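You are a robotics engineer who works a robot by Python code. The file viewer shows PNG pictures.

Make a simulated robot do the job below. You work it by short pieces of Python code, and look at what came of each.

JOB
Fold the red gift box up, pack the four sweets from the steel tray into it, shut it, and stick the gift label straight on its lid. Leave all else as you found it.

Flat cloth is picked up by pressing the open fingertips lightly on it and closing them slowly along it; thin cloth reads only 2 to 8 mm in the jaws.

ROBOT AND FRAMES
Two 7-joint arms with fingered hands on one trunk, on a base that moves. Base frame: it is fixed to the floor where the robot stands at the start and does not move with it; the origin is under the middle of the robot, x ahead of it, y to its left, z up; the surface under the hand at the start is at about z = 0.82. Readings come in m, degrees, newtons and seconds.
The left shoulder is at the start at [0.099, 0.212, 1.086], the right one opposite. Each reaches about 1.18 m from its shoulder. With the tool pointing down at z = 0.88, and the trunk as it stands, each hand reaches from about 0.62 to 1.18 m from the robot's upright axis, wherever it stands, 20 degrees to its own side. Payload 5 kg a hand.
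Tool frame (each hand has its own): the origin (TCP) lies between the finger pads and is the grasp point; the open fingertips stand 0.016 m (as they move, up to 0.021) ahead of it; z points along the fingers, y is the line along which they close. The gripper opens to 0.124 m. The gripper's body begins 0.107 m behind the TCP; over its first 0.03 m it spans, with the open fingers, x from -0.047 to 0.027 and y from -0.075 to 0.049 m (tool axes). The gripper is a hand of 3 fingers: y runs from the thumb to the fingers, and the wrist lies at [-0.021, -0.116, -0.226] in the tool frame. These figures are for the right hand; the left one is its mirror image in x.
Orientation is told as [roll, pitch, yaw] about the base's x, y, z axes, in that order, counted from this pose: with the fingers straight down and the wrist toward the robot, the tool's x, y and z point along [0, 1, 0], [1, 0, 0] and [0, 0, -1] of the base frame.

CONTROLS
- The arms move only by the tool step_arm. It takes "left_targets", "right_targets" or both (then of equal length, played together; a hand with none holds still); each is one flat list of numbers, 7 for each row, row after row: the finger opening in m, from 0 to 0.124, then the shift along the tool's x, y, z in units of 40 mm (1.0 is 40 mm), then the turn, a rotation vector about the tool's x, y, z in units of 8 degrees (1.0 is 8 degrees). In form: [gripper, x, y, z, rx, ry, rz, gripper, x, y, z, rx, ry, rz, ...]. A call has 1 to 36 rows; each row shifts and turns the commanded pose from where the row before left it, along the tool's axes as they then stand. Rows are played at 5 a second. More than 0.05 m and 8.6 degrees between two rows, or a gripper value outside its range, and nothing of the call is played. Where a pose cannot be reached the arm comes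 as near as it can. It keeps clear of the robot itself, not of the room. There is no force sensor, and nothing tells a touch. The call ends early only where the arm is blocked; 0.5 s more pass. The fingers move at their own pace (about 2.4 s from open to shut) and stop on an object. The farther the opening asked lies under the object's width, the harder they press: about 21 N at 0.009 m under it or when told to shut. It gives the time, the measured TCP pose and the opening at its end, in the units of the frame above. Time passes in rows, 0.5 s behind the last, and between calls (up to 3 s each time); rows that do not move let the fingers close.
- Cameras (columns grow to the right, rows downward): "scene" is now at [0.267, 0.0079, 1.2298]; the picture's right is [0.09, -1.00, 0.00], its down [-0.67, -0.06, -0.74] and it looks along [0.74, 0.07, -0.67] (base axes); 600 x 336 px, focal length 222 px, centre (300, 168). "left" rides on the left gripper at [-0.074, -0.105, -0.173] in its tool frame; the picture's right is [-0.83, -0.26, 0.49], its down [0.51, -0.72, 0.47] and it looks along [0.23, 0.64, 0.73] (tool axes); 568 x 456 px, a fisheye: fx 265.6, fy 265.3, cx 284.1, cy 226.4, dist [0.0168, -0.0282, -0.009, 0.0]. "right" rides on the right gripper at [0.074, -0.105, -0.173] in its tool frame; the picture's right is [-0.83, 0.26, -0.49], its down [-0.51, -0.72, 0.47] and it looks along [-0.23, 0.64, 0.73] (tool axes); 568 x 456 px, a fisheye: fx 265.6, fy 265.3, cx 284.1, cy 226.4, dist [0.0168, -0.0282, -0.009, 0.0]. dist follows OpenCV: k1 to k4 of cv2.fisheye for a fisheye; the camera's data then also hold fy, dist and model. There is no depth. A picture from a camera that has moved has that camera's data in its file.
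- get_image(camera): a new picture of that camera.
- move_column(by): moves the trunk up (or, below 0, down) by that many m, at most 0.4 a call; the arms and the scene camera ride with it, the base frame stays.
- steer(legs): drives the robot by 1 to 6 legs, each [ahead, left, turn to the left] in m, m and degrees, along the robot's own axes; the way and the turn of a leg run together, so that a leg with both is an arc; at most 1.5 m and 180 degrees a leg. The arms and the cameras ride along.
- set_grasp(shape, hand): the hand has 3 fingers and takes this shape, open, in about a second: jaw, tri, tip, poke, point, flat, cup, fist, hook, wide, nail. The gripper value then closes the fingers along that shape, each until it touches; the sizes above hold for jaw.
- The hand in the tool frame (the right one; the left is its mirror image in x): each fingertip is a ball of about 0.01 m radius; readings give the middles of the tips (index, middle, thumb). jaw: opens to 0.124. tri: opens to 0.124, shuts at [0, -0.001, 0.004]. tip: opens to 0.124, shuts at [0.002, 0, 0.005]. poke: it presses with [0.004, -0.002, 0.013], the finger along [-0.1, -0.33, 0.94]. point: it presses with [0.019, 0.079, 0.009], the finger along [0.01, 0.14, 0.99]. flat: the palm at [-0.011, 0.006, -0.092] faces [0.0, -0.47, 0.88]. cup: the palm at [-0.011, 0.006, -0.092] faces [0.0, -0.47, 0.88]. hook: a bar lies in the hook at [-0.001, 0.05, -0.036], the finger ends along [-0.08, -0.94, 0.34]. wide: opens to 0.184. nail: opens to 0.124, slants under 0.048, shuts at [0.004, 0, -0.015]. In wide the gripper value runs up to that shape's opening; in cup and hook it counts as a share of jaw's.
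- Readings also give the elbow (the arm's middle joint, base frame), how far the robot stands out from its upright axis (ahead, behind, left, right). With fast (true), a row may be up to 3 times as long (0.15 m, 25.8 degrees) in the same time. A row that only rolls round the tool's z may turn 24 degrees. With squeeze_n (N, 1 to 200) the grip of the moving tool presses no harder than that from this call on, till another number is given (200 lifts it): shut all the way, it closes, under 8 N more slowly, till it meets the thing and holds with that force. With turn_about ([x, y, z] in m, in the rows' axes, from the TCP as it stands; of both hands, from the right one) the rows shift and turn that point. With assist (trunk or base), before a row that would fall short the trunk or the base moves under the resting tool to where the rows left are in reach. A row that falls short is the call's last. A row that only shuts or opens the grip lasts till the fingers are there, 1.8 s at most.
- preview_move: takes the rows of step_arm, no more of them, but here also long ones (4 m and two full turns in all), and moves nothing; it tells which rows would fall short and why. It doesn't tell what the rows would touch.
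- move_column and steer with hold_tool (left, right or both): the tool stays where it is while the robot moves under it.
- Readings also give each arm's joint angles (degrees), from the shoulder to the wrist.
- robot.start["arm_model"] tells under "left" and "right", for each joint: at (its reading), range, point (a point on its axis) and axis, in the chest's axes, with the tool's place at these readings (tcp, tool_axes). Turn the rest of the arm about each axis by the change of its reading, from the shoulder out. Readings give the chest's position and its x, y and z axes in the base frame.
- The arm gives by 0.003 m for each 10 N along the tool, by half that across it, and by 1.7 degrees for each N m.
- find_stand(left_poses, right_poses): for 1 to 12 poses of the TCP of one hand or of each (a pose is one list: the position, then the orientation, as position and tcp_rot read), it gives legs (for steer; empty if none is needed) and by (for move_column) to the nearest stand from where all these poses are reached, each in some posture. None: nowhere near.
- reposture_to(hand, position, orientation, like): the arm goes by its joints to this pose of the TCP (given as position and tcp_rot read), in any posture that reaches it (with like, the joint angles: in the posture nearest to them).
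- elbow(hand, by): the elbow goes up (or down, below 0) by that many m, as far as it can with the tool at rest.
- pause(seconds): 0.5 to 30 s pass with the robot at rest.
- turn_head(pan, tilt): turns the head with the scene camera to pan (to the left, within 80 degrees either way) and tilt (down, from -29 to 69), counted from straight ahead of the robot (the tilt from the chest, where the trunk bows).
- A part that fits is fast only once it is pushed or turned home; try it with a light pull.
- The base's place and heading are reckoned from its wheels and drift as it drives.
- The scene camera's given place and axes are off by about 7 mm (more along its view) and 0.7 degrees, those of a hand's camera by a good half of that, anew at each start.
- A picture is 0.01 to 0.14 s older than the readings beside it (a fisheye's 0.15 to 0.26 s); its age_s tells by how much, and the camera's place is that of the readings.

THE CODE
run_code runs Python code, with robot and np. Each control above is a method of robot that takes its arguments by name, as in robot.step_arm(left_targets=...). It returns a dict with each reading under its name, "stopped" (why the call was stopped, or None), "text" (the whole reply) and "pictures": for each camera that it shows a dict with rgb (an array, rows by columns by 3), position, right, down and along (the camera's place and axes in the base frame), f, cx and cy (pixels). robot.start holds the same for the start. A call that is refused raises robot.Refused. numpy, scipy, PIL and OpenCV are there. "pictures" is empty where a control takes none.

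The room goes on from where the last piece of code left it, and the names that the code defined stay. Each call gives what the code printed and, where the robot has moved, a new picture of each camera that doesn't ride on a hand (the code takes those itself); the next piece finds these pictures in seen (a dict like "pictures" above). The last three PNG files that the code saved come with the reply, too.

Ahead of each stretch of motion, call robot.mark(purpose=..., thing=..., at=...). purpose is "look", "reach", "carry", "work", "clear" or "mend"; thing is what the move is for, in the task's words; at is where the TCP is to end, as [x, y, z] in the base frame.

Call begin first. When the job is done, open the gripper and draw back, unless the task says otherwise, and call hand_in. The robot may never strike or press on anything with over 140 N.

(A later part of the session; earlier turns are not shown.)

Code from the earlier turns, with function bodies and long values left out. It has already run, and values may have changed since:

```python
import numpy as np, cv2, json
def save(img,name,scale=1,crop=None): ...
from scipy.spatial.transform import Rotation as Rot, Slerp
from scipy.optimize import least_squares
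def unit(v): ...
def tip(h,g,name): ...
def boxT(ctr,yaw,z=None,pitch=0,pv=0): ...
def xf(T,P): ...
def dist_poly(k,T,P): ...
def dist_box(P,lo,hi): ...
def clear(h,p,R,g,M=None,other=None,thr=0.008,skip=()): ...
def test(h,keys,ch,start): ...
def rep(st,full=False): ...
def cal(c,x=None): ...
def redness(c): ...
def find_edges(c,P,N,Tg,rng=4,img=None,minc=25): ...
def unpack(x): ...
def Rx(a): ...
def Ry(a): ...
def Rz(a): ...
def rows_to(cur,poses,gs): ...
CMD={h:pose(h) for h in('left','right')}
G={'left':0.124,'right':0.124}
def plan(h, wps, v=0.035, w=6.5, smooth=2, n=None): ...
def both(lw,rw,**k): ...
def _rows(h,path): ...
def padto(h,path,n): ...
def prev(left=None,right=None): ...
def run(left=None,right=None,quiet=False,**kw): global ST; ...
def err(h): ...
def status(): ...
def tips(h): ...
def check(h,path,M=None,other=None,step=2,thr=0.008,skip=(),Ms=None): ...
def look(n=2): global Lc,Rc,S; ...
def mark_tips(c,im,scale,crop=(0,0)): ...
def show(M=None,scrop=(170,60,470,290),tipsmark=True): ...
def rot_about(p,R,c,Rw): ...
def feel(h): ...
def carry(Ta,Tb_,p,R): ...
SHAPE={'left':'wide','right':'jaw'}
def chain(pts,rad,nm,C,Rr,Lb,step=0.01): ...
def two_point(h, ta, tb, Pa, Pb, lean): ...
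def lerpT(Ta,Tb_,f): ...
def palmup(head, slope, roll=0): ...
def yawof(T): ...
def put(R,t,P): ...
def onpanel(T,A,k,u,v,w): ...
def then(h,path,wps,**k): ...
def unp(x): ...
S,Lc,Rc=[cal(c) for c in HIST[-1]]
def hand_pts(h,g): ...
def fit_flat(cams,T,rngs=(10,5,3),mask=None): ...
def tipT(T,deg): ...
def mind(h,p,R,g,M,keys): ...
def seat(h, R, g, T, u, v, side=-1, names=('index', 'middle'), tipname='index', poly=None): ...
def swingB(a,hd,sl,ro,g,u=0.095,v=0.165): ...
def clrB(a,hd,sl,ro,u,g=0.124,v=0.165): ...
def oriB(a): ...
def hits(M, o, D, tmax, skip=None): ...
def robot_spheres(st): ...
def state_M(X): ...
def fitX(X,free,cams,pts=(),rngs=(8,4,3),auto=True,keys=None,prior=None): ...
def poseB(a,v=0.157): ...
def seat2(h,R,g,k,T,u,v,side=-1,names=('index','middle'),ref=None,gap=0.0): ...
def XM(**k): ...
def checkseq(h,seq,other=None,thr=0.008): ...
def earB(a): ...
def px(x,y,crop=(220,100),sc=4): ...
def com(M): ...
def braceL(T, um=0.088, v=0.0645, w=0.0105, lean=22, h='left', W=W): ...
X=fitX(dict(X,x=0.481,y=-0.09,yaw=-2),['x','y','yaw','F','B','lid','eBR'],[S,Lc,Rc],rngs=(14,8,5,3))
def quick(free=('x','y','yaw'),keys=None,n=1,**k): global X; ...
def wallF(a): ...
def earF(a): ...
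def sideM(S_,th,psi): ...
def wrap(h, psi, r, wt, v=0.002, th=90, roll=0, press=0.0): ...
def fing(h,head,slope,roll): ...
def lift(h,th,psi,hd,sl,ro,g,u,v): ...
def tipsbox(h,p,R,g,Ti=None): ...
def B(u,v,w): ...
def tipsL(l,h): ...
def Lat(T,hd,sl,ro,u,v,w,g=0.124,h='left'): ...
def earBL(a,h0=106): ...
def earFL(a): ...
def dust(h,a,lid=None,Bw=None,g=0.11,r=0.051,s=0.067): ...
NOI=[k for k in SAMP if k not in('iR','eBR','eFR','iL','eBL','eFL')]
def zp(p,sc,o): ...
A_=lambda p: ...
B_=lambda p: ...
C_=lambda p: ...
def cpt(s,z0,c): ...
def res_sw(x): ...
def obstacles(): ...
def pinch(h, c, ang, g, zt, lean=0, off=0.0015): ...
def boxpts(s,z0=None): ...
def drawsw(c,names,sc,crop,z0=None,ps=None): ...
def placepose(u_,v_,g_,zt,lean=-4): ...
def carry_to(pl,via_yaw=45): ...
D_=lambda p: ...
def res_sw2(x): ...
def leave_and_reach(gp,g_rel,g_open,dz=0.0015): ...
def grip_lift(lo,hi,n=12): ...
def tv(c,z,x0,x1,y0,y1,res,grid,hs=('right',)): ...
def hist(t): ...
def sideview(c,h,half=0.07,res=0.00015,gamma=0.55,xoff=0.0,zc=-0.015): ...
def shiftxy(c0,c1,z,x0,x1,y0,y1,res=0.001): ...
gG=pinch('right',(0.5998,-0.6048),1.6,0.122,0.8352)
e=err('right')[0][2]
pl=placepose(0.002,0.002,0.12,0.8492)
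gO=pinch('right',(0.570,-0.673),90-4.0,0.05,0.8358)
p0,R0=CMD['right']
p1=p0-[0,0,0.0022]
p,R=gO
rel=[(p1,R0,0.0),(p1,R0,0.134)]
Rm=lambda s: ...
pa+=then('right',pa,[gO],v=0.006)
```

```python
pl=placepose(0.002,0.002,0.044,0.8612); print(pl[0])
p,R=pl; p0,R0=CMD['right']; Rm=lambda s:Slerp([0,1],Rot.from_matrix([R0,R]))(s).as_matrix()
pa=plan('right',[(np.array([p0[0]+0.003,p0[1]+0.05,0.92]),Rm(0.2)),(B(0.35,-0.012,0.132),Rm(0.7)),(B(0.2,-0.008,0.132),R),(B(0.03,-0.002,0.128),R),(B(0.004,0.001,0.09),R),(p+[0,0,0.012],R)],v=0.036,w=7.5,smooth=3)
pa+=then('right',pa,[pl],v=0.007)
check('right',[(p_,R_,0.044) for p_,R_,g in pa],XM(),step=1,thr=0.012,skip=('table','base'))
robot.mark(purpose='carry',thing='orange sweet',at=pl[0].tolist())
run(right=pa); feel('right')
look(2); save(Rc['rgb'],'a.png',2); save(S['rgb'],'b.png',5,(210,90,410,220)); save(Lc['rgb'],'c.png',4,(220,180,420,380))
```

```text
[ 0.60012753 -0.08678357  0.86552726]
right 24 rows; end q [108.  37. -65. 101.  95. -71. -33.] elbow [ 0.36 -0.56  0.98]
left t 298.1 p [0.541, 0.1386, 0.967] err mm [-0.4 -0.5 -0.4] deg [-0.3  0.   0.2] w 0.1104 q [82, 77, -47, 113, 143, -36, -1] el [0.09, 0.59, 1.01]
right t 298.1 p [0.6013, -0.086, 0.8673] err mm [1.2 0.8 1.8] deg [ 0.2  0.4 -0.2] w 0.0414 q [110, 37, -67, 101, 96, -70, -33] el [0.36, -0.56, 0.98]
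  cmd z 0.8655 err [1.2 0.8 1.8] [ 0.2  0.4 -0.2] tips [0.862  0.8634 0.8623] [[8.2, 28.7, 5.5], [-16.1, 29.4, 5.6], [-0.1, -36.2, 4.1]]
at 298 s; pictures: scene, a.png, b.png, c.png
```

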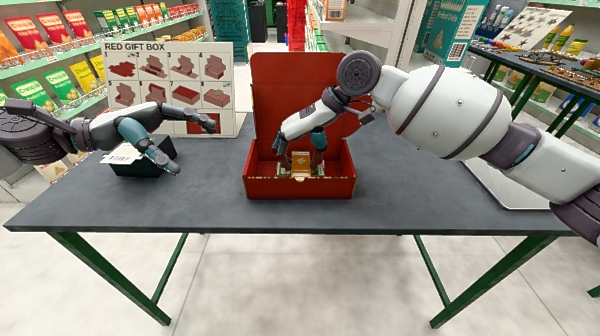

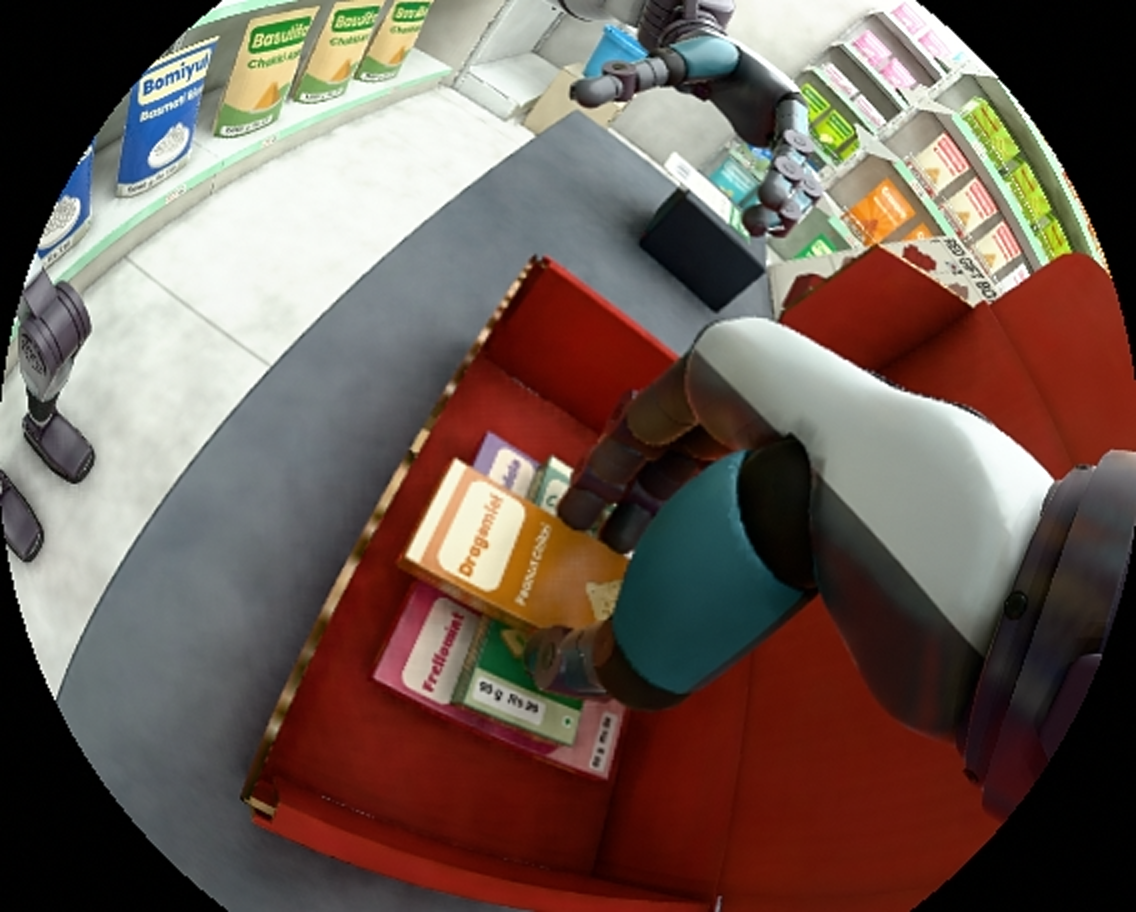

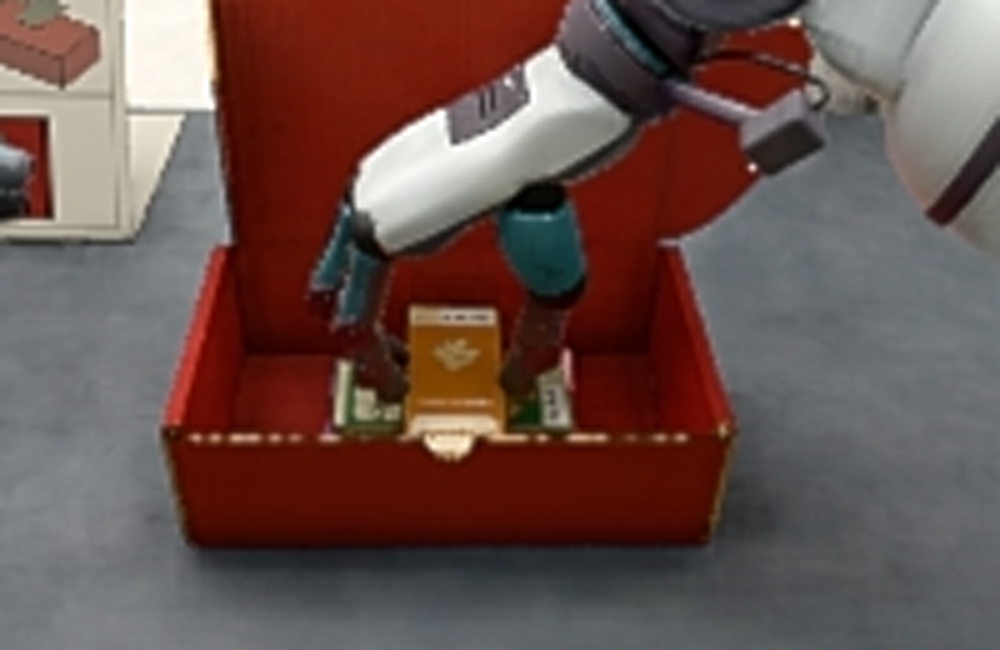

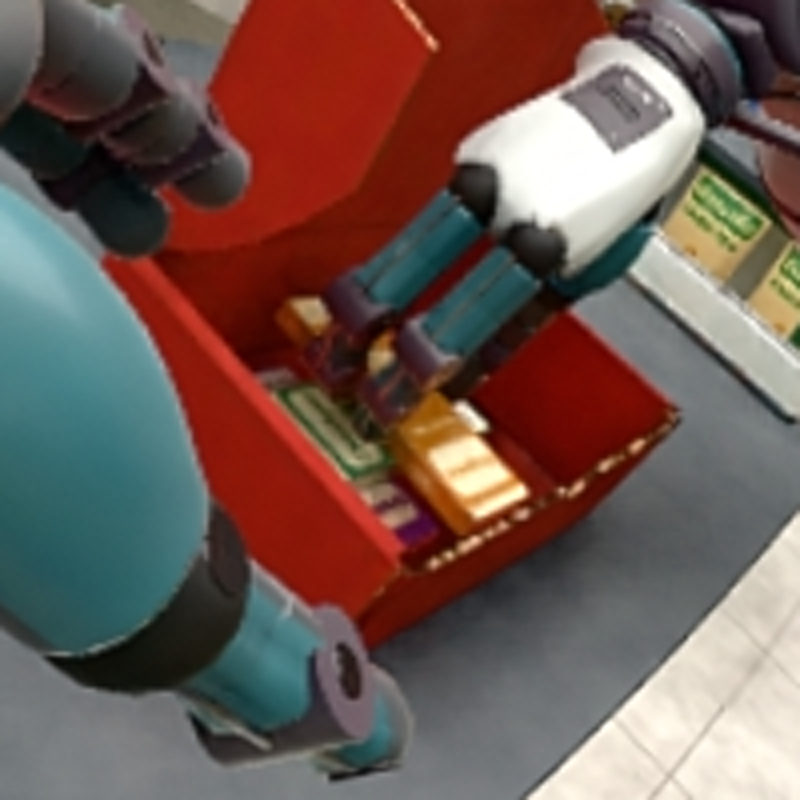

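```python
X.update(dL=106,lid=0.7,B=87.3,F=86,tuck=0,dR=0); Tc=boxT([X['x'],X['y']],X['yaw']); Ti=np.linalg.inv(Tc); eu,ev=Tc[:3,0],Tc[:3,1]
SHAPE['right']='jaw'
def solve_hand(h,x0,M,cons,Rprior,wR=0.02,keys=None,clr=0.007,gmax=0.124,free_lb=()):
    # cons(p,R,g,P,r,Lb)-> residuals in m ; other parts keep clr from the panels
    keys=keys or list(M)
    def f(x):
        p=x[:3]; R=Rot.from_rotvec(x[3:6]).as_matrix()@Rprior; g=float(np.clip(x[6],0,gmax))
        C,r,Lb=hand_pts(h,g); P=C@R.T+p
        res=list(cons(p,R,g,P,r,Lb)); 
        near=np.array([l.endswith('tip') or l[-1] in '12' and l[:-1] in('index','middle','thumb') for l in Lb])
        lim=np.where(near,-0.0005,clr)
        for k in keys:
            d=dist_poly(k,M[k],P)-r-0.00125; res.append(np.maximum(lim-d,0).max()*2)
        res+=list(x[3:6]*wR)+[x[6]-g]
        return np.array(res)
    s=least_squares(f,np.r_[x0[0],0,0,0,x0[1]],x_scale=[.01]*3+[.1]*3+[.01],diff_step=1e-4,max_nfev=60)
    x=s.x; return x[:3],Rot.from_rotvec(x[3:6]).as_matrix()@Rprior,float(np.clip(x[6],0,gmax))
def loc(T,P): return xf(np.linalg.inv(T),P)
def tuckpose(a,hd,sl,ro,thumb=True,gfix=None,lid=None,Bw=None,u0=0.088):
    M=XM(tuck=a,lid=X['lid'] if lid is None else lid,B=X['B'] if Bw is None else Bw); Rp=fing('right',hd,sl,ro)
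    def cons(p,R,g,P,r,Lb):
        i,m,t=[P[Lb.index(n+'tip')] for n in('index','middle','thumb')]
        li,lm,lt=loc(M['tuck'],i),loc(M['tuck'],m),loc(M['lid'],t)
        res=[max(li[2],lm[2])+0.0113,(li[1]-0.303-0.052)*0.7,(li[0]-u0)*0.5]
        if thumb: res+=[lt[2]-0.0113,(lt[1]-0.153-0.122)*0.5,(lt[0]-u0)*0.15]
        if gfix: res.append(g-gfix)
        return res
    p0=xf(M['tuck'],[u0,0.355,-0.0113])-Rp@tip('right',0.055,'index')
    return solve_hand('right',(p0,0.055),M,cons,Rp,keys=['lid','tuck','dR'])+(M,)
TS=[tuckpose(0,90,0,-163),tuckpose(20,86,0,-175),tuckpose(40,80,0,-188),tuckpose(60,72,0,-200),tuckpose(75,66,0,-207)]
def desc(h,p,R,g,M,**k):
    z=R[:,2]; print(np.round(p,3),'g',round(g,3),'z',z.round(2),'y',R[:,1].round(2),tipsbox(h,p,R,g),clear(h,p,R,g,M,**k))
for p,R,g,M in TS: desc('right',p,R,g,M)
```

```text
[ 0.703 -0.182  1.059] g 0.063 z [-0.51  0.84 -0.17] y [0.17 0.29 0.94] [[86.0, 99.0, 278.0], [76.0, 119.0, 272.0], [108.0, 93.0, 197.0]] ['lid/thumbtip:-3', 'tuck/indextip:0', 'dR/thumb1:0']
[ 0.681 -0.193  1.062] g 0.064 z [ 0.13  0.97 -0.23] y [0.25 0.19 0.95] [[95.0, 82.0, 282.0], [100.0, 106.0, 277.0], [114.0, 69.0, 200.0]] ['lid/thumbtip:5', 'tuck/index1:3', 'dR/thumbtip:5']
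[ 0.672 -0.193  1.061] g 0.06 z [ 0.21  0.94 -0.27] y [0.03 0.27 0.96] [[91.0, 65.0, 276.0], [97.0, 88.0, 278.0], [116.0, 70.0, 200.0]] ['lid/thumbtip:4', 'tuck/indextip:4', 'dR/thumbtip:4']
[ 0.664 -0.191  1.057] g 0.055 z [ 0.34  0.9  -0.27] y [-0.21  0.35  0.91] [[86.0, 49.0, 265.0], [93.0, 71.0, 273.0], [117.0, 71.0, 200.0]] ['lid/thumbtip:3', 'tuck/indextip:3', 'dR/thumbtip:3']
[ 0.659 -0.19   1.05 ] g 0.049 z [ 0.43  0.88 -0.2 ] y [-0.36  0.38  0.85] [[86.0, 41.0, 253.0], [93.0, 60.0, 265.0], [117.0, 72.0, 199.0]] ['lid/thumbtip:2', 'tuck/indextip:2', 'dR/thumbtip:2']
at 298 s; pictures: none, as the robot has not moved
```

```python
from scipy.optimize import brentq
def twotips(h,Pt,Pf,zdir,fn='index'):
    d=np.linalg.norm(Pf-Pt); fg=lambda g:np.linalg.norm(tip(h,g,fn)-tip(h,g,'thumb'))-d
    g=brentq(fg,0,0.124) if fg(0)<0<fg(0.124) else (0 if fg(0)>=0 else 0.124)
    tf,tt=tip(h,g,fn),tip(h,g,'thumb'); e=unit(tf-tt); z=unit(np.array([0,0,1.])-e*e[2]); A=np.array([np.cross(e,z),e,z]).T
    E=unit(Pf-Pt); Z=unit(zdir-E*(zdir@E)); R=np.array([np.cross(E,Z),E,Z]).T@A.T
    return (Pt+Pf)/2-R@(tf+tt)/2,R,g
def parts(h,p,R,g,M,keys):
    C,r,Lb=hand_pts(h,g); P=C@R.T+p; out={}
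    for k in keys:
        d=dist_poly(k,M[k],P)-r-0.00125
        for grp in('index','middle','thumb','rest'):
            m=np.array([(l.startswith(grp) if grp!='rest' else not l.startswith(('index','middle','thumb'))) and not l.endswith('tip') for l in Lb])
            i=np.where(m)[0][d[m].argmin()]
            if d[i]<out.get(grp,(1,))[0]: out[grp]=(d[i],k,Lb[i])
        i=Lb.index('middletip')
        if d[i]<out.get('mt',(1,))[0]: out['mt']=(d[i],k,'middletip')
    return out
C,r,Lb=hand_pts('right',0.06); print([(l,(c*1000).round(0).tolist(),round(x*1000,1)) for l,c,x in zip(Lb,C,r) if l.startswith(('index','thumb'))])
for a in(0,25,50,75):
    M=XM(tuck=a)
    Pf=xf(M['tuck'],[0.088,0.355,-0.0113]); Pt=xf(M['lid'],[0.092,0.153+0.122,0.0113])
    for hd in(100,90,80,70,60,45):
        p,R,g=twotips('right',Pt,Pf,Rz(hd+X['yaw'])@np.array([1,0,0.]))
        print(a,hd,round(g,3),{k:'%.0f %s/%s'%(v[0]*1000,v[1],v[2]) for k,v in parts('right',p,R,g,M,['lid','tuck','dR']).items()})
```

```text
[('indextip', [8.0, 39.0, 5.0], np.float64(10.0)), ('index1', [9.0, 42.0, -4.0], np.float64(10.8)), ('index2', [9.0, 45.0, -14.0], np.float64(11.5)), ('index3', [9.0, 45.0, -23.0], np.float64(11.8)), ('index4', [10.0, 46.0, -33.0], np.float64(12.2)), ('index5', [10.0, 47.0, -42.0], np.float64(12.5)), ('index6', [10.0, 46.0, -52.0], np.float64(12.6)), ('index7', [10.0, 44.0, -62.0], np.float64(12.7)), ('index8', [11.0, 43.0, -72.0], np.float64(12.8)), ('index9', [11.0, 41.0, -82.0], np.float64(12.9)), ('thumbtip', [0.0, -40.0, 4.0], np.float64(10.0)), ('thumb1', [0.0, -43.0, -5.0], np.float64(11.2)), ('thumb2', [0.0, -45.0, -14.0], np.float64(12.3)), ('thumb3', [0.0, -47.0, -22.0], np.float64(13.5)), ('thumb4', [0.0, -47.0, -32.0], np.float64(13.9)), ('thumb5', [0.0, -47.0, -42.0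], np.float64(14.2)), ('thumb6', [0.0, -47.0, -52.0], np.float64(14.6)), ('thumb7', [0.0, -47.0, -62.0], np.float64(15.0)), ('thumb8', [0.0, -45.0, -71.0], np.float64(17.3)), ('thumb9', [0.0, -42.0, -81.0], np.float64(19.7)), ('thumb10', [0.0, -40.0, -90.0], np.float64(22.0)), ('thumb11', [0.0, -37.0, -100.0], np.float64(22.0)), ('thumb12', [0.0, -35.0, -110.0], np.float64(22.0))]
0 100 0.063 {'index': '2 tuck/index1', 'middle': '26 tuck/middle1', 'thumb': '-18 dR/thumb8', 'rest': '30 dR/palm', 'mt': '22 tuck/middletip'}
0 90 0.063 {'index': '0 tuck/index1', 'middle': '25 tuck/middle1', 'thumb': '-11 dR/thumb10', 'rest': '30 dR/palm', 'mt': '23 tuck/middletip'}
0 80 0.063 {'index': '-4 tuck/index3', 'middle': '23 tuck/middle1', 'thumb': '1 lid/thumb1', 'rest': '32 dR/palm', 'mt': '22 tuck/middletip'}
0 70 0.063 {'index': '-7 tuck/index3', 'middle': '21 tuck/middle2', 'thumb': '2 lid/thumb1', 'rest': '39 dR/palm', 'mt': '21 tuck/middletip'}
0 60 0.063 {'index': '-10 tuck/index3', 'middle': '16 tuck/middle2', 'thumb': '4 lid/thumb1', 'rest': '49 dR/palm', 'mt': '20 tuck/middletip'}
0 45 0.063 {'index': '-13 tuck/index2', 'middle': '10 tuck/middle2', 'thumb': '5 lid/thumb1', 'rest': '64 tuck/palm', 'mt': '16 tuck/middletip'}
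25 100 0.06 {'index': '2 tuck/index1', 'middle': '25 tuck/middle1', 'thumb': '-18 dR/thumb9', 'rest': '31 dR/palm', 'mt': '21 tuck/middletip'}
25 90 0.06 {'index': '1 tuck/index1', 'middle': '24 tuck/middle1', 'thumb': '-10 dR/thumb10', 'rest': '31 dR/palm', 'mt': '21 tuck/middletip'}
25 80 0.06 {'index': '-2 tuck/index3', 'middle': '23 tuck/middle1', 'thumb': '1 lid/thumb1', 'rest': '33 dR/palm', 'mt': '21 tuck/middletip'}
25 70 0.06 {'index': '-6 tuck/index3', 'middle': '20 tuck/middle1', 'thumb': '2 lid/thumb1', 'rest': '40 dR/palm', 'mt': '20 tuck/middletip'}
25 60 0.06 {'index': '-9 tuck/index3', 'middle': '17 tuck/middle2', 'thumb': '3 lid/thumb1', 'rest': '51 dR/palm', 'mt': '18 tuck/middletip'}
25 45 0.06 {'index': '-11 tuck/index2', 'middle': '10 tuck/middle2', 'thumb': '5 lid/thumb1', 'rest': '64 tuck/palm', 'mt': '15 tuck/middletip'}
50 100 0.053 {'index': '2 tuck/index1', 'middle': '24 tuck/middle1', 'thumb': '-18 dR/thumb9', 'rest': '32 dR/palm', 'mt': '18 tuck/middletip'}
50 90 0.053 {'index': '1 tuck/index1', 'middle': '23 tuck/middle1', 'thumb': '-11 dR/thumb10', 'rest': '31 dR/palm', 'mt': '19 tuck/middletip'}
50 80 0.053 {'index': '-1 tuck/index2', 'middle': '21 tuck/middle1', 'thumb': '-0 lid/thumb3', 'rest': '33 dR/palm', 'mt': '19 tuck/middletip'}
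50 70 0.053 {'index': '-4 tuck/index3', 'middle': '19 tuck/middle1', 'thumb': '1 lid/thumb1', 'rest': '39 dR/palm', 'mt': '18 tuck/middletip'}
50 60 0.053 {'index': '-7 tuck/index3', 'middle': '17 tuck/middle1', 'thumb': '2 lid/thumb1', 'rest': '49 dR/palm', 'mt': '17 tuck/middletip'}
50 45 0.053 {'index': '-9 tuck/index3', 'middle': '12 tuck/middle2', 'thumb': '4 lid/thumb1', 'rest': '63 tuck/palm', 'mt': '14 tuck/middletip'}
75 100 0.043 {'index': '3 tuck/index1', 'middle': '22 tuck/middle1', 'thumb': '-19 dR/thumb9', 'rest': '31 dR/palm', 'mt': '16 tuck/middletip'}
75 90 0.043 {'index': '2 tuck/index1', 'middle': '21 tuck/middle1', 'thumb': '-13 dR/thumb10', 'rest': '31 dR/palm', 'mt': '16 tuck/middletip'}
75 80 0.043 {'index': '1 tuck/index1', 'middle': '20 tuck/middle1', 'thumb': '-3 lid/thumb3', 'rest': '32 dR/palm', 'mt': '16 tuck/middletip'}
75 70 0.043 {'index': '-1 tuck/index2', 'middle': '19 tuck/middle1', 'thumb': '-0 lid/thumb3', 'rest': '35 dR/palm', 'mt': '16 tuck/middletip'}
75 60 0.043 {'index': '-3 tuck/index3', 'middle': '17 tuck/middle1', 'thumb': '1 lid/thumb1', 'rest': '41 dR/flange', 'mt': '15 tuck/middletip'}
75 45 0.043 {'index': '-6 tuck/index3', 'middle': '13 tuck/middle1', 'thumb': '2 lid/thumb1', 'rest': '51 dR/flange', 'mt': '13 tuck/middletip'}
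at 298 s; pictures: none, as the robot has not moved
```

```python
SHAPE['left']='wide'; gH=0.152
WL=np.array([tip('left',gH,n) for n in('index','middle','thumb')]); print(WL.round(4))
pHL,RHL=braceL(Tc,um=0.0885,v=0.0,w=0.0105,lean=20,h='left',W=WL)
desc('left',pHL,RHL,gH,XM(),thr=0.025); print(clear('left',pHL,RHL,gH,XM(B=90,lid=12),thr=0.02))
PILE=[([-0.066,-0.055,0],[0.070,0.064,0.012]),([-0.061,-0.026,0],[0.065,0.030,0.025]),([-0.025,-0.064,0],[0.03,0.067,0.035])]
def pileclear(h,p,R,g):
    C,r,Lb=hand_pts(h,g); P=loc(Tc,C@R.T+p); return min((dist_box(P,*b)-r).min() for b in PILE)
print('pile',pileclear('left',pHL,RHL,gH))
SHAPE['left']='jaw'
p0,R0=CMD['right']; 
rel=[(p0+[0,0,0.0005],R0,0.0),(p0+[0,0,0.0005],R0,0.06)]
sD=[dust('right',-10),dust('right',0),dust('right',20,lid=5,Bw=88),dust('right',45,lid=8,Bw=88.5),dust('right',70,lid=6,Bw=88),dust('right',92,lid=2,Bw=87),dust('right',108,lid=0,Bw=86.5),dust('right',120,lid=-1,Bw=86)]
paR=then('right',rel,[(p0+[0,0,0.025],R0,0.06),(B(0.03,-0.004,0.122),R0,0.065),Lat(Tc,90,50,-170,0.14,-0.012,0.15,g=0.08,h='right'),Lat(Tc,92,28,-128,0.235,0.03,0.155,g=0.1,h='right'),Lat(Tc,98,13,-94,0.218,0.105,0.154,g=0.11,h='right'),sD[0][0]],v=0.035,w=7.5)
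paL=[(CMD['left'][0],CMD['left'][1],G['left'])]*7
paL+=then('left',paL,[(B(-0.12,-0.045,0.165),Slerp([0,1],Rot.from_matrix([CMD['left'][1],RHL]))(0.65).as_matrix(),0.124),(pHL+[0,0,0.10]-ev*0.03-eu*0.02,RHL,0.14),(pHL+[0,0,0.045]-ev*0.012,RHL,gH),(pHL+[0,0,0.012],RHL,gH)],v=0.03,w=7.5)
paL+=then('left',paL,[(pHL+[0,0,0.001],RHL,gH)],v=0.007)
print(len(paR),len(paL))
check('right',paR,XM(),other=paL,step=1,thr=0.01)
SHAPE['left']='wide'; check('left',[(p,R,max(g,0.124)) for p,R,g in paL],XM(),other=paR,step=1,thr=0.008,skip=('table','base'))
for (p,R),g,M in sD: print(clear('right',p,R,g,M,other=('left',pHL,RHL,gH),thr=0.012),clear('left',pHL,RHL,gH,{'dR':M['dR']},thr=0.03,skip=('table',)))
prev(paL,rel+paR)
```

```text
[[-0.0085  0.085  -0.0072]
 [ 0.0155  0.0862 -0.0063]
 [-0.     -0.0873 -0.0077]]
[ 0.595 -0.087  0.826] g 0.152 z [ 0.34 -0.04 -0.94] y [-0.07 -1.    0.02] [[85.0, -23.0, 10.0], [88.0, -0.0, 18.0], [-86.0, -0.0, 10.0]] ['table/indextip:1', 'base/indextip:-1', 'F/palm:21', 'eBR/middle2:23', 'eFR/middle2:22', 'oR/middle2:25', 'iR/middle2:19', 'dL/flange:15']
['table/indextip:1', 'base/indextip:-1', 'iR/middle2:19', 'dL/flange:-14']
pile 0.0010129311441339755
21 28
  right 19 ['dR/indextip:9']
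  right 20 ['dR/indextip:8']
right 21 rows; end q [ 76.  41. -18.  89. 116. -72.  29.] elbow [ 0.24 -0.6   0.83]
  left 13 ['dL/middle2:0']
left 28 rows; end q [ 98.  39. -60. 111.  78. -66. -37.] elbow [0.33 0.4  0.92]
['dR/indextip:0'] []
['dR/indextip:0'] []
['dR/indextip:0'] []
['dR/indextip:-0'] []
['dR/indextip:-0'] []
['dR/indextip:0'] []
['dR/indextip:0'] []
['dR/indextip:0'] []
['every row is in reach', 'left fingertips at the last pose, as now bent (base frame): [[0.584, -0.15, 0.821], [0.607, -0.152, 0.829], [0.601, -0.02, 0.822]]', 'right fingertips at the last pose, as now bent (base frame): [[0.674, -0.262, 0.977], [0.674, -0.267, 0.955], [0.615, -0.292, 0.973]]']
at 298 s; pictures: scene
```

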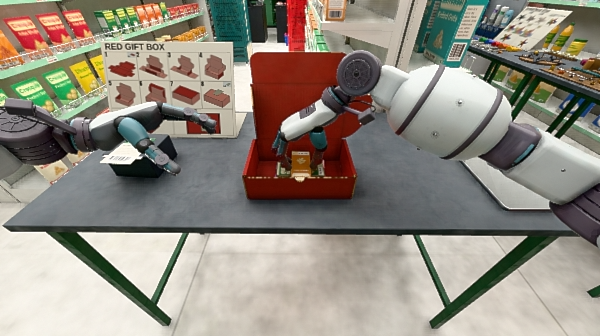

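```python
SHAPE['left']='wide'; gH=0.162
WL=np.array([tip('left',gH,n) for n in('index','middle','thumb')])
best=[]
for v_ in(-0.02,-0.01,0.0,0.01):
  for ln in(10,15,20,25):
    for yw in(0,8,16):
        p,R=braceL(Tc,um=0.093,v=v_,w=0.0105,lean=ln,h='left',W=WL); c_=B(0.002,v_,0); R=Rz(yw)@R if False else Rz(yw)@R; p=c_+Rz(yw)@(p-c_)
        d1=mind('left',p,R,gH,XM(B=90,lid=12),['dL','F','iR','iL','sL','sR']); best.append((min(min(d1.values()),pileclear('left',p,R,gH)*1000+6),v_,ln,yw,d1,round(pileclear('left',p,R,gH)*1000,1),p,R))
best.sort(key=lambda a:-a[0])
for b in best[:6]: print(b[:6],tipsbox('left',b[6],b[7],gH))
```

```text
(9.0, -0.01, 20, 16, {'dL': 22.0, 'F': 9.0, 'iR': 17.0, 'iL': 24.0, 'sL': 53.0, 'sR': 26.0}, np.float64(3.9)) [[93.0, -8.0, 10.0], [89.0, 15.0, 18.0], [-88.0, -36.0, 10.0]]
(np.float64(8.335380680287667), -0.01, 20, 8, {'dL': 9.0, 'F': 14.0, 'iR': 15.0, 'iL': 21.0, 'sL': 50.0, 'sR': 25.0}, np.float64(2.3)) [[92.0, -20.0, 10.0], [92.0, 3.0, 18.0], [-90.0, -23.0, 10.0]]
(8.0, -0.01, 15, 16, {'dL': 8.0, 'F': 15.0, 'iR': 17.0, 'iL': 24.0, 'sL': 52.0, 'sR': 27.0}, np.float64(4.2)) [[93.0, -8.0, 10.0], [89.0, 15.0, 16.0], [-88.0, -36.0, 10.0]]
(np.float64(7.215457209610278), 0.0, 25, 8, {'dL': 13.0, 'F': 16.0, 'iR': 15.0, 'iL': 21.0, 'sL': 51.0, 'sR': 25.0}, np.float64(1.2)) [[92.0, -9.0, 10.0], [92.0, 13.0, 20.0], [-90.0, -13.0, 10.0]]
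(7.0, -0.01, 25, 8, {'dL': 23.0, 'F': 7.0, 'iR': 15.0, 'iL': 21.0, 'sL': 51.0, 'sR': 25.0}, np.float64(2.4)) [[92.0, -19.0, 10.0], [92.0, 3.0, 20.0], [-90.0, -23.0, 10.0]]
(6.0, -0.02, 15, 16, {'dL': 17.0, 'F': 6.0, 'iR': 17.0, 'iL': 24.0, 'sL': 52.0, 'sR': 27.0}, np.float64(4.3)) [[93.0, -18.0, 10.0], [89.0, 5.0, 16.0], [-88.0, -46.0, 10.0]]
at 298 s; pictures: none, as the robot has not moved
```

```python
yw=12; v_=-0.008
p,R=braceL(Tc,um=0.093,v=v_,w=0.0105,lean=20,h='left',W=WL); c_=B(0.002,v_,0); RHL=Rz(yw)@R; pHL=c_+Rz(yw)@(p-c_)
print(mind('left',pHL,RHL,gH,XM(B=90,lid=12),['dL','F','iR','iL']),pileclear('left',pHL,RHL,gH))
Rl=lambda s:Slerp([0,1],Rot.from_matrix([CMD['left'][1],RHL]))(s).as_matrix()
paL=[(CMD['left'][0],CMD['left'][1],G['left'])]*5
paL+=then('left',paL,[(B(-0.16,-0.085,0.16),Rl(0.45),0.124),(B(-0.075,-0.065,0.135),Rl(0.85),0.14),(pHL+[0,0,0.10]-ev*0.03-eu*0.005,RHL,0.15),(pHL+[0,0,0.05]-ev*0.008,RHL,gH),(pHL+[0,0,0.014],RHL,gH)],v=0.03,w=7.5)
check('left',[(p,R,max(g,0.124)) for p,R,g in paL],XM(),other=paR,step=1,thr=0.008,skip=('table','base'))
print(min(pileclear('left',p,R,max(g,.124)) for p,R,g in paL),len(paL),len(paR))
robot.mark(purpose='clear',thing='orange sweet',at=B(0.03,0,0.122).tolist())
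run(right=rel,quiet=True)
robot.mark(purpose='reach',thing='right lid flap of the red gift box',at=sD[0][0][0].tolist())
run(left=paL,right=paR,squeeze_n=200)
Tc=quick(('x','y','yaw','B'),n=2,keys=NOI); show(XM(),scrop=(170,50,470,250))
print([(xf(np.linalg.inv(Tc),t)*1000).round(1).tolist() for t in tips('left')])
```

```text
{'dL': 14.0, 'F': 13.0, 'iR': 16.0, 'iL': 22.0} 0.0020190250323643966
left 23 rows; end q [100.  39. -62. 116.  68. -66. -19.] elbow [0.33 0.41 0.93]
0.01023690044993378 23 21
left t 305.1 p [0.587, -0.0859, 0.8362] err mm [-1.2  1.6 -0.5] deg [-0.1 -0.  -0. ] w 0.1598 q [106, 42, -69, 116, 69, -61, -17] el [0.34, 0.42, 0.97]
right t 305.1 p [0.6489, -0.2833, 0.9712] err mm [ 0.8 -3.3 -0.2] deg [ 0.  0. -0.] w 0.1086 q [94, 57, -53, 88, 144, -56, 13] el [0.23, -0.68, 0.95]
{'x': 0.5991, 'y': -0.0849, 'yaw': 1.2, 'F': 86.0, 'B': 87.8, 'lid': 0.7, 'eBR': 90.0, 'eFR': 90.0, 'oR': 90.1, 'rR': 180.0, 'eBL': 90.0, 'eFL': 90.0, 'oL': 90.0, 'rL': 180.0, 'dL': 106.0, 'tuck': 0.0, 'dR': 0.0} med 0.29 {'base': 65, 'F': 108, 'lid': 10, 'tuck': 86, 'oR': 54, 'sR': 27, 'dR': 66, 'oL': 23, 'B': 1, 'sL': 11, 'dL': 28}
[[91.5, -11.9, 21.5], [88.3, 11.6, 29.5], [-88.3, -25.9, 21.2]]
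at 305 s; pictures: scene, s.png, l.png, r.png
```

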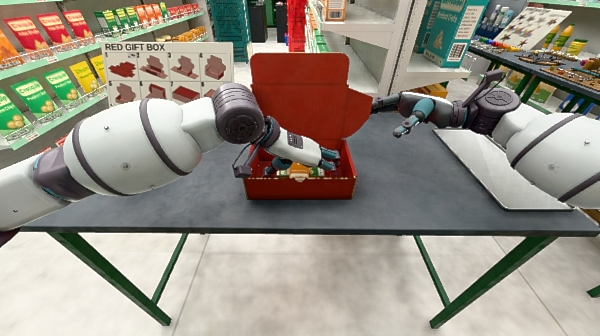

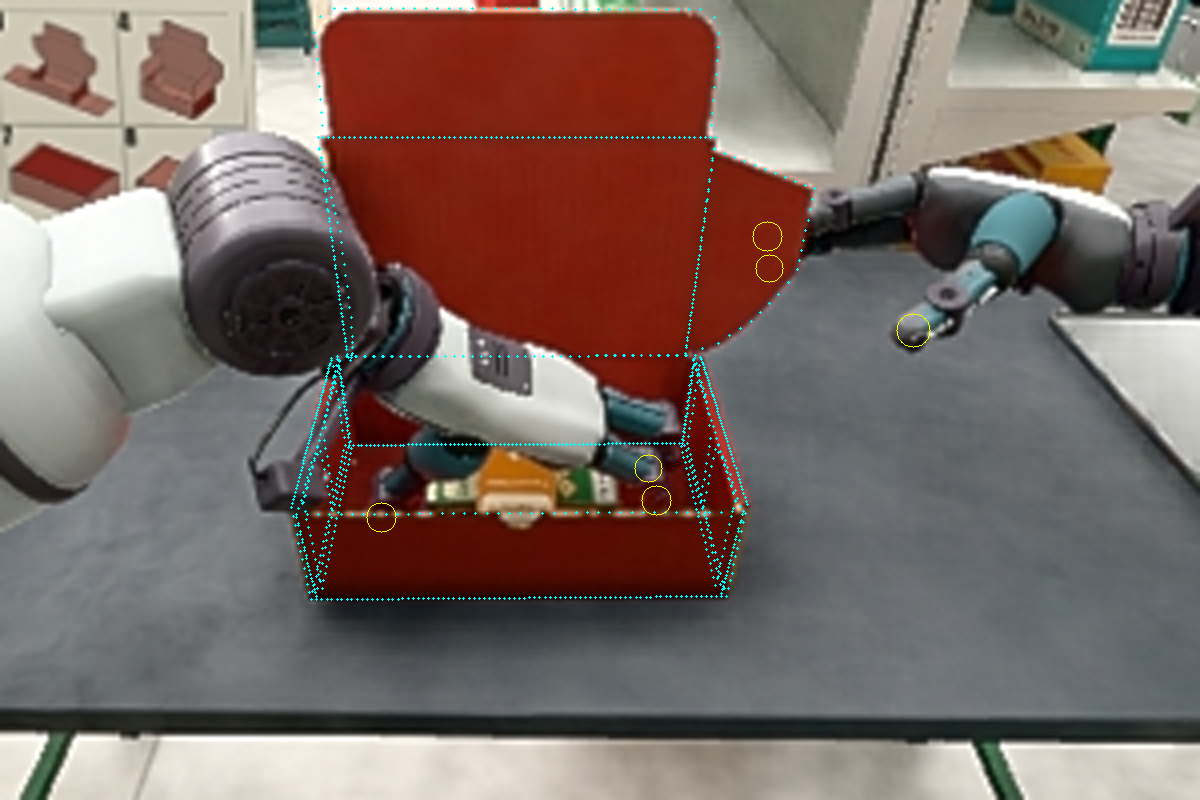

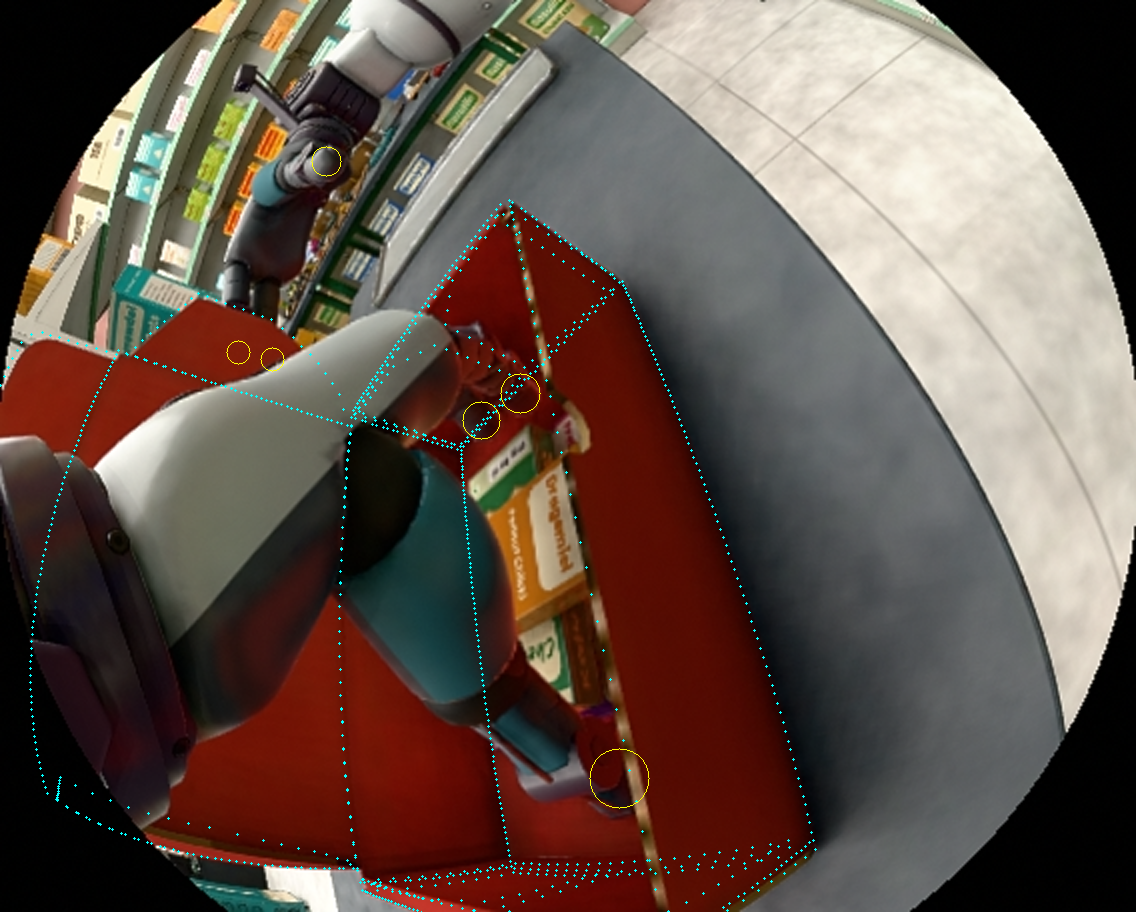

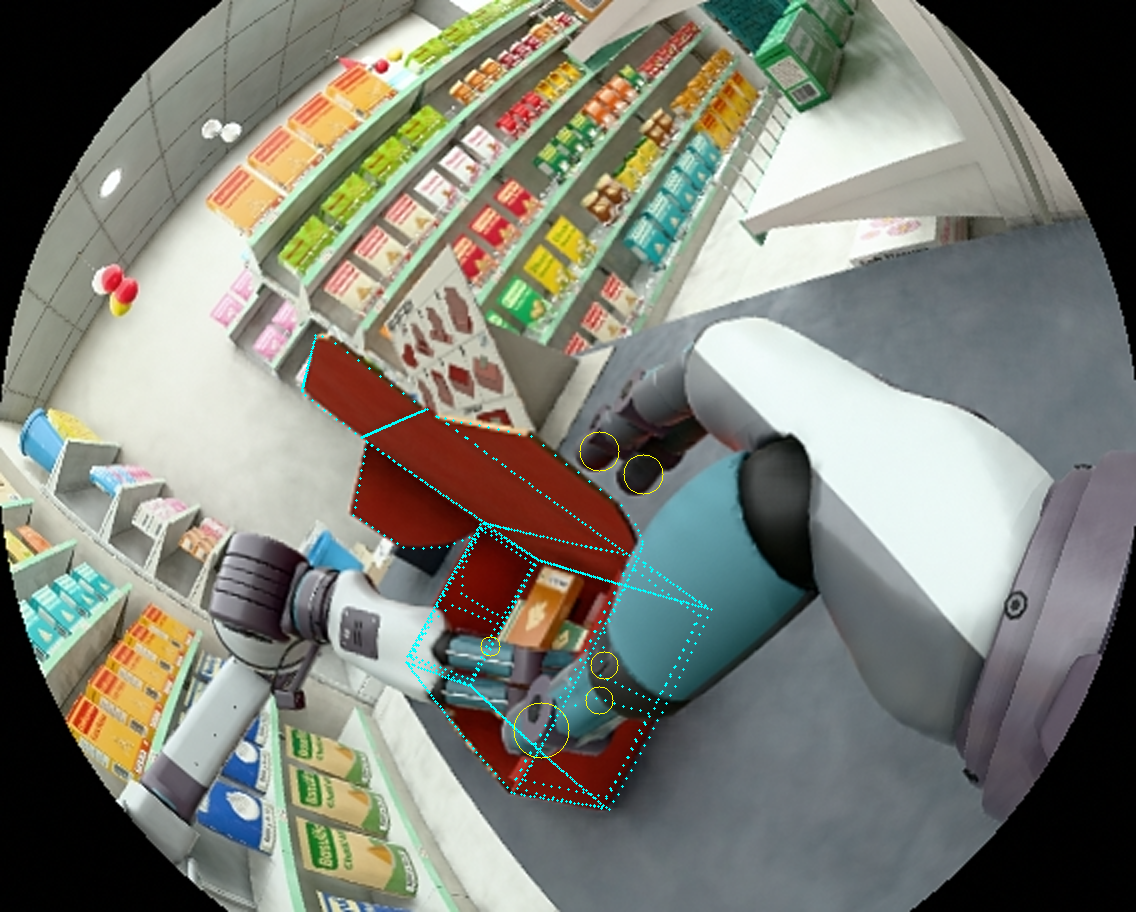

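```python
Ti=np.linalg.inv(Tc); eu,ev=Tc[:3,0],Tc[:3,1]
pl0,Rl0=CMD['left']
paL=plan('left',[(pl0-[0,0,0.0205],Rl0)],v=0.006)
sD=[dust('right',0),dust('right',20,lid=5,Bw=88.5),dust('right',45,lid=8,Bw=89)]
robot.mark(purpose='work',thing='right lid flap of the red gift box',at=sD[-1][0][0].tolist())
run(left=paL,quiet=True); feel('left')
if err('left')[0][2]>5:
    run(right=plan('right',[s[0] for s in sD],v=0.01)); feel('left')
Tc=quick(('x','y','yaw','B','lid','dR'),n=2,keys=NOI,dR=33,lid=10,B=89); show(XM(),scrop=(170,50,470,250))
```

```text
cmd z 0.8162 err [-0.8  2.2  8. ] [-0.1 -0.1  0.2] tips [0.8314 0.8386 0.8317] [[-7.7, 91.1, -8.6], [14.9, 91.3, -8.0], [1.2, -90.1, -9.4]]
left t 308.6 p [0.5887, -0.087, 0.8248] err mm [0.5 0.5 8.6] deg [-0.1 -0.1  0.1] w 0.1622 q [104, 42, -70, 116, 68, -60, -17] el [0.33, 0.42, 0.96]
right t 308.6 p [0.5865, -0.274, 0.9687] err mm [ 1.  -1.8  0.4] deg [-0.1 -0.1 -0.4] w 0.1096 q [88, 66, -52, 103, 144, -45, 15] el [0.16, -0.72, 0.97]
  cmd z 0.8162 err [0.5 0.5 8.6] [-0.1 -0.1  0.1] tips [0.8325 0.8392 0.8316] [[-9.1, 91.1, -9.7], [14.9, 91.3, -8.0], [-0.2, -92.1, -9.2]]
{'x': 0.599, 'y': -0.0852, 'yaw': 1.1, 'F': 86.0, 'B': 90.4, 'lid': 10.4, 'eBR': 90.0, 'eFR': 90.0, 'oR': 90.1, 'rR': 180.0, 'eBL': 90.0, 'eFL': 90.0, 'oL': 90.0, 'rL': 180.0, 'dL': 106.0, 'tuck': 0.0, 'dR': 35.2} med 0.19 {'base': 58, 'F': 91, 'lid': 19, 'tuck': 80, 'oR': 40, 'sR': 26, 'dR': 47, 'oL': 12, 'sL': 5, 'B': 1, 'dL': 26}
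at 309 s; pictures: scene, s.png, l.png, r.png
```

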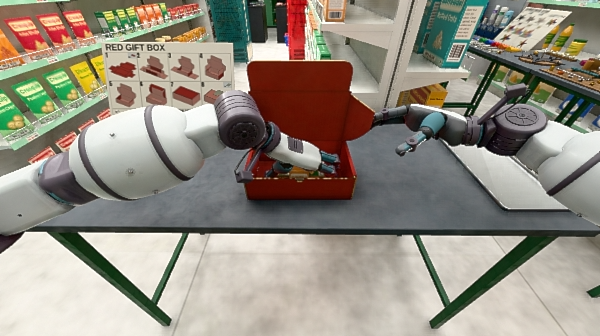

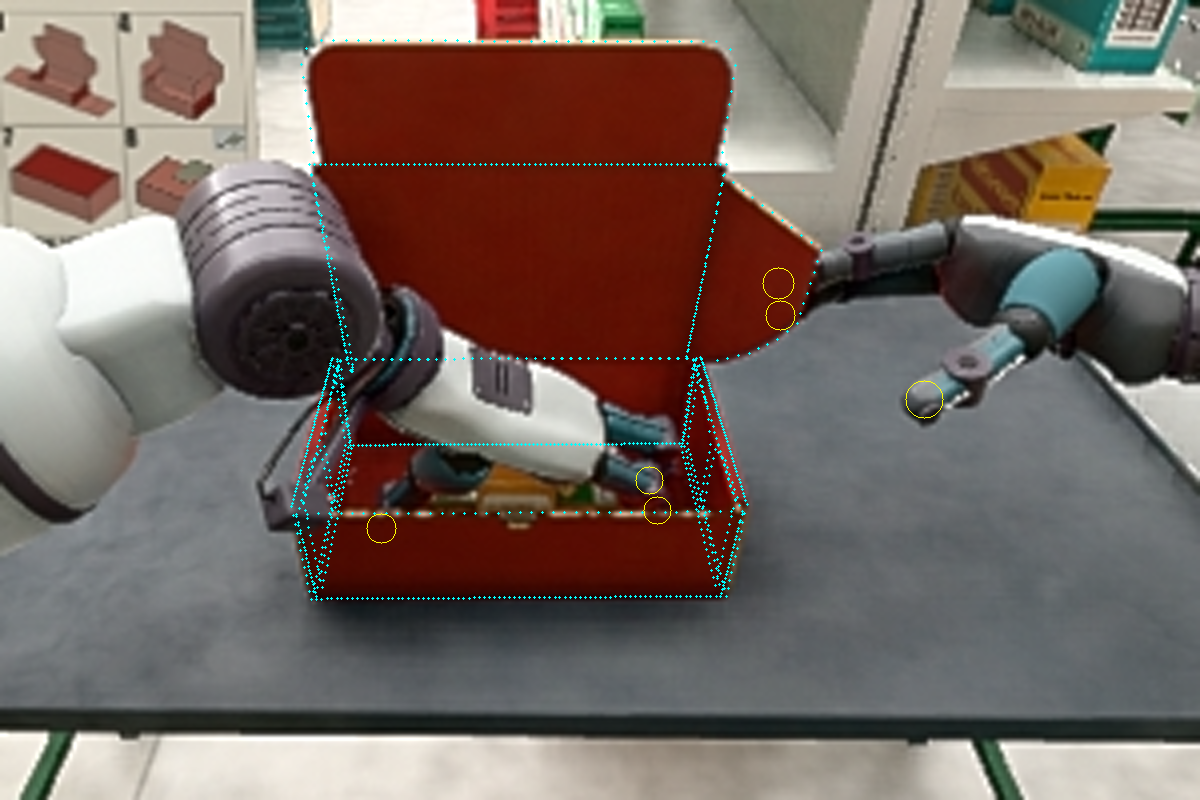

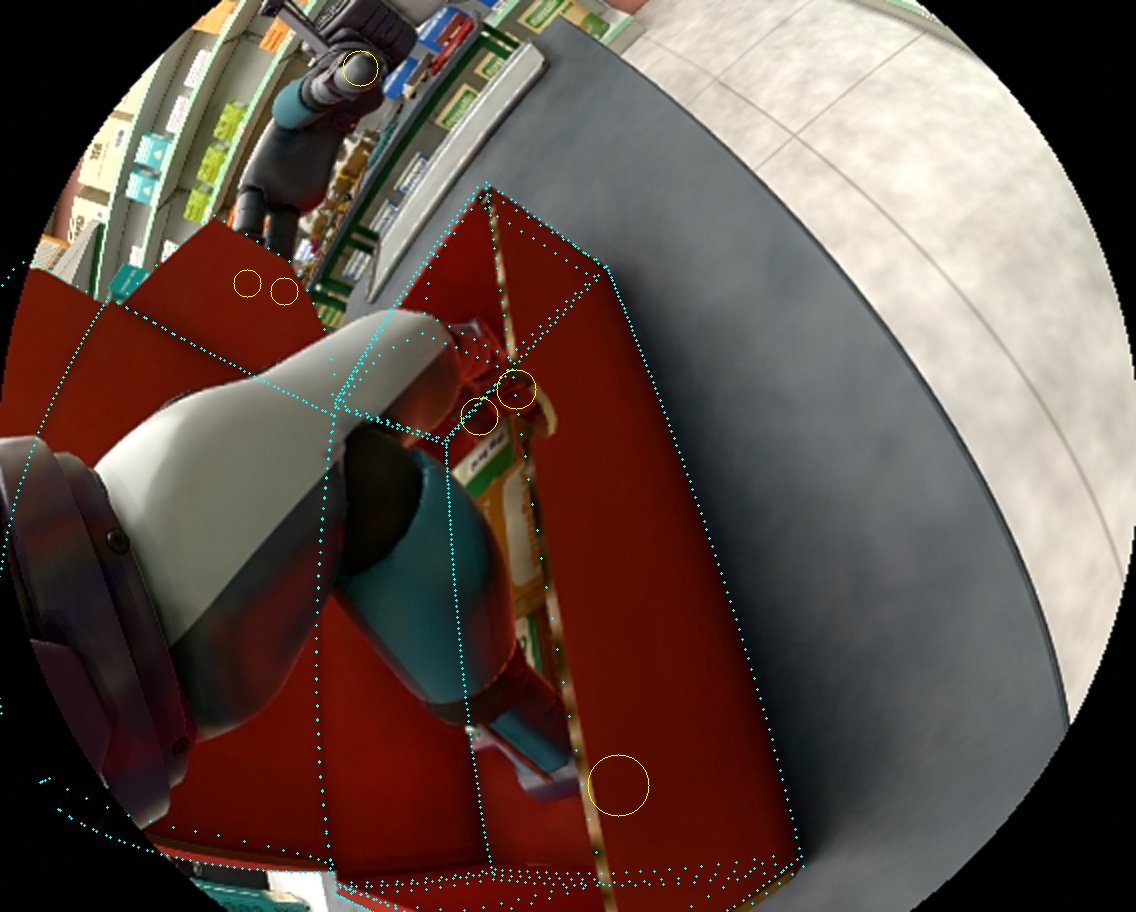

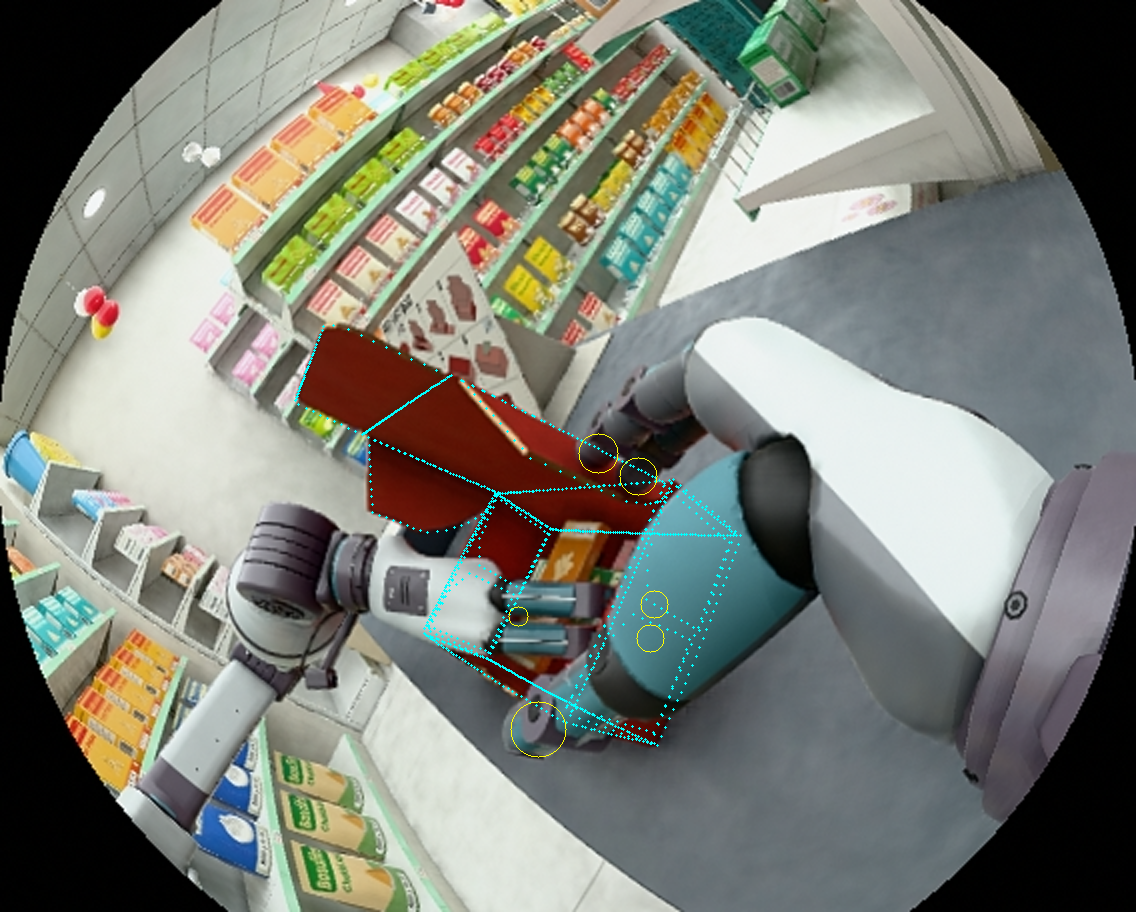

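```python
sD=[dust('right',52,lid=9,Bw=89.5),dust('right',72,lid=6,Bw=89),dust('right',92,lid=2,Bw=88),dust('right',106,lid=0,Bw=87),dust('right',117,lid=-1,Bw=86.5)]
pa=plan('right',[s[0] for s in sD],v=0.012)
pa+=then('right',pa,[Lat(Tc,86,12,-86,0.15,0.03,0.162,g=0.11,h='right'),Lat(Tc,90,12,-78,0.185,0.045,0.17,g=0.11,h='right')],v=0.022)
run(right=pa)
Tc=quick(('x','y','yaw','B','lid','dR','dL'),n=3,keys=NOI,dR=90,lid=1,B=87.5); show(XM(),scrop=(170,50,470,250))
```

```text
left t 312.6 p [0.5882, -0.0867, 0.8251] err mm [0.  0.8 8.9] deg [-0.9 -0.3 -0.2] w 0.165 q [104, 42, -69, 116, 69, -60, -17] el [0.33, 0.42, 0.95]
right t 312.6 p [0.5884, -0.2924, 1.0] err mm [ 2.  -1.4  0.2] deg [-0.1  0.  -0.3] w 0.1092 q [95, 70, -57, 105, 141, -43, 33] el [0.15, -0.74, 1.0]
{'x': 0.5991, 'y': -0.0852, 'yaw': 1.0, 'F': 86.0, 'B': 88.5, 'lid': 2.4, 'eBR': 90.0, 'eFR': 90.0, 'oR': 90.1, 'rR': 180.0, 'eBL': 90.0, 'eFL': 90.0, 'oL': 90.0, 'rL': 180.0, 'dL': 95.3, 'tuck': 0.0, 'dR': 79.5} med 0.23 {'base': 61, 'F': 87, 'lid': 15, 'tuck': 76, 'oR': 41, 'sR': 27, 'dR': 51, 'oL': 14, 'B': 1, 'sL': 8, 'dL': 31}
at 313 s; pictures: scene, s.png, l.png, r.png
```

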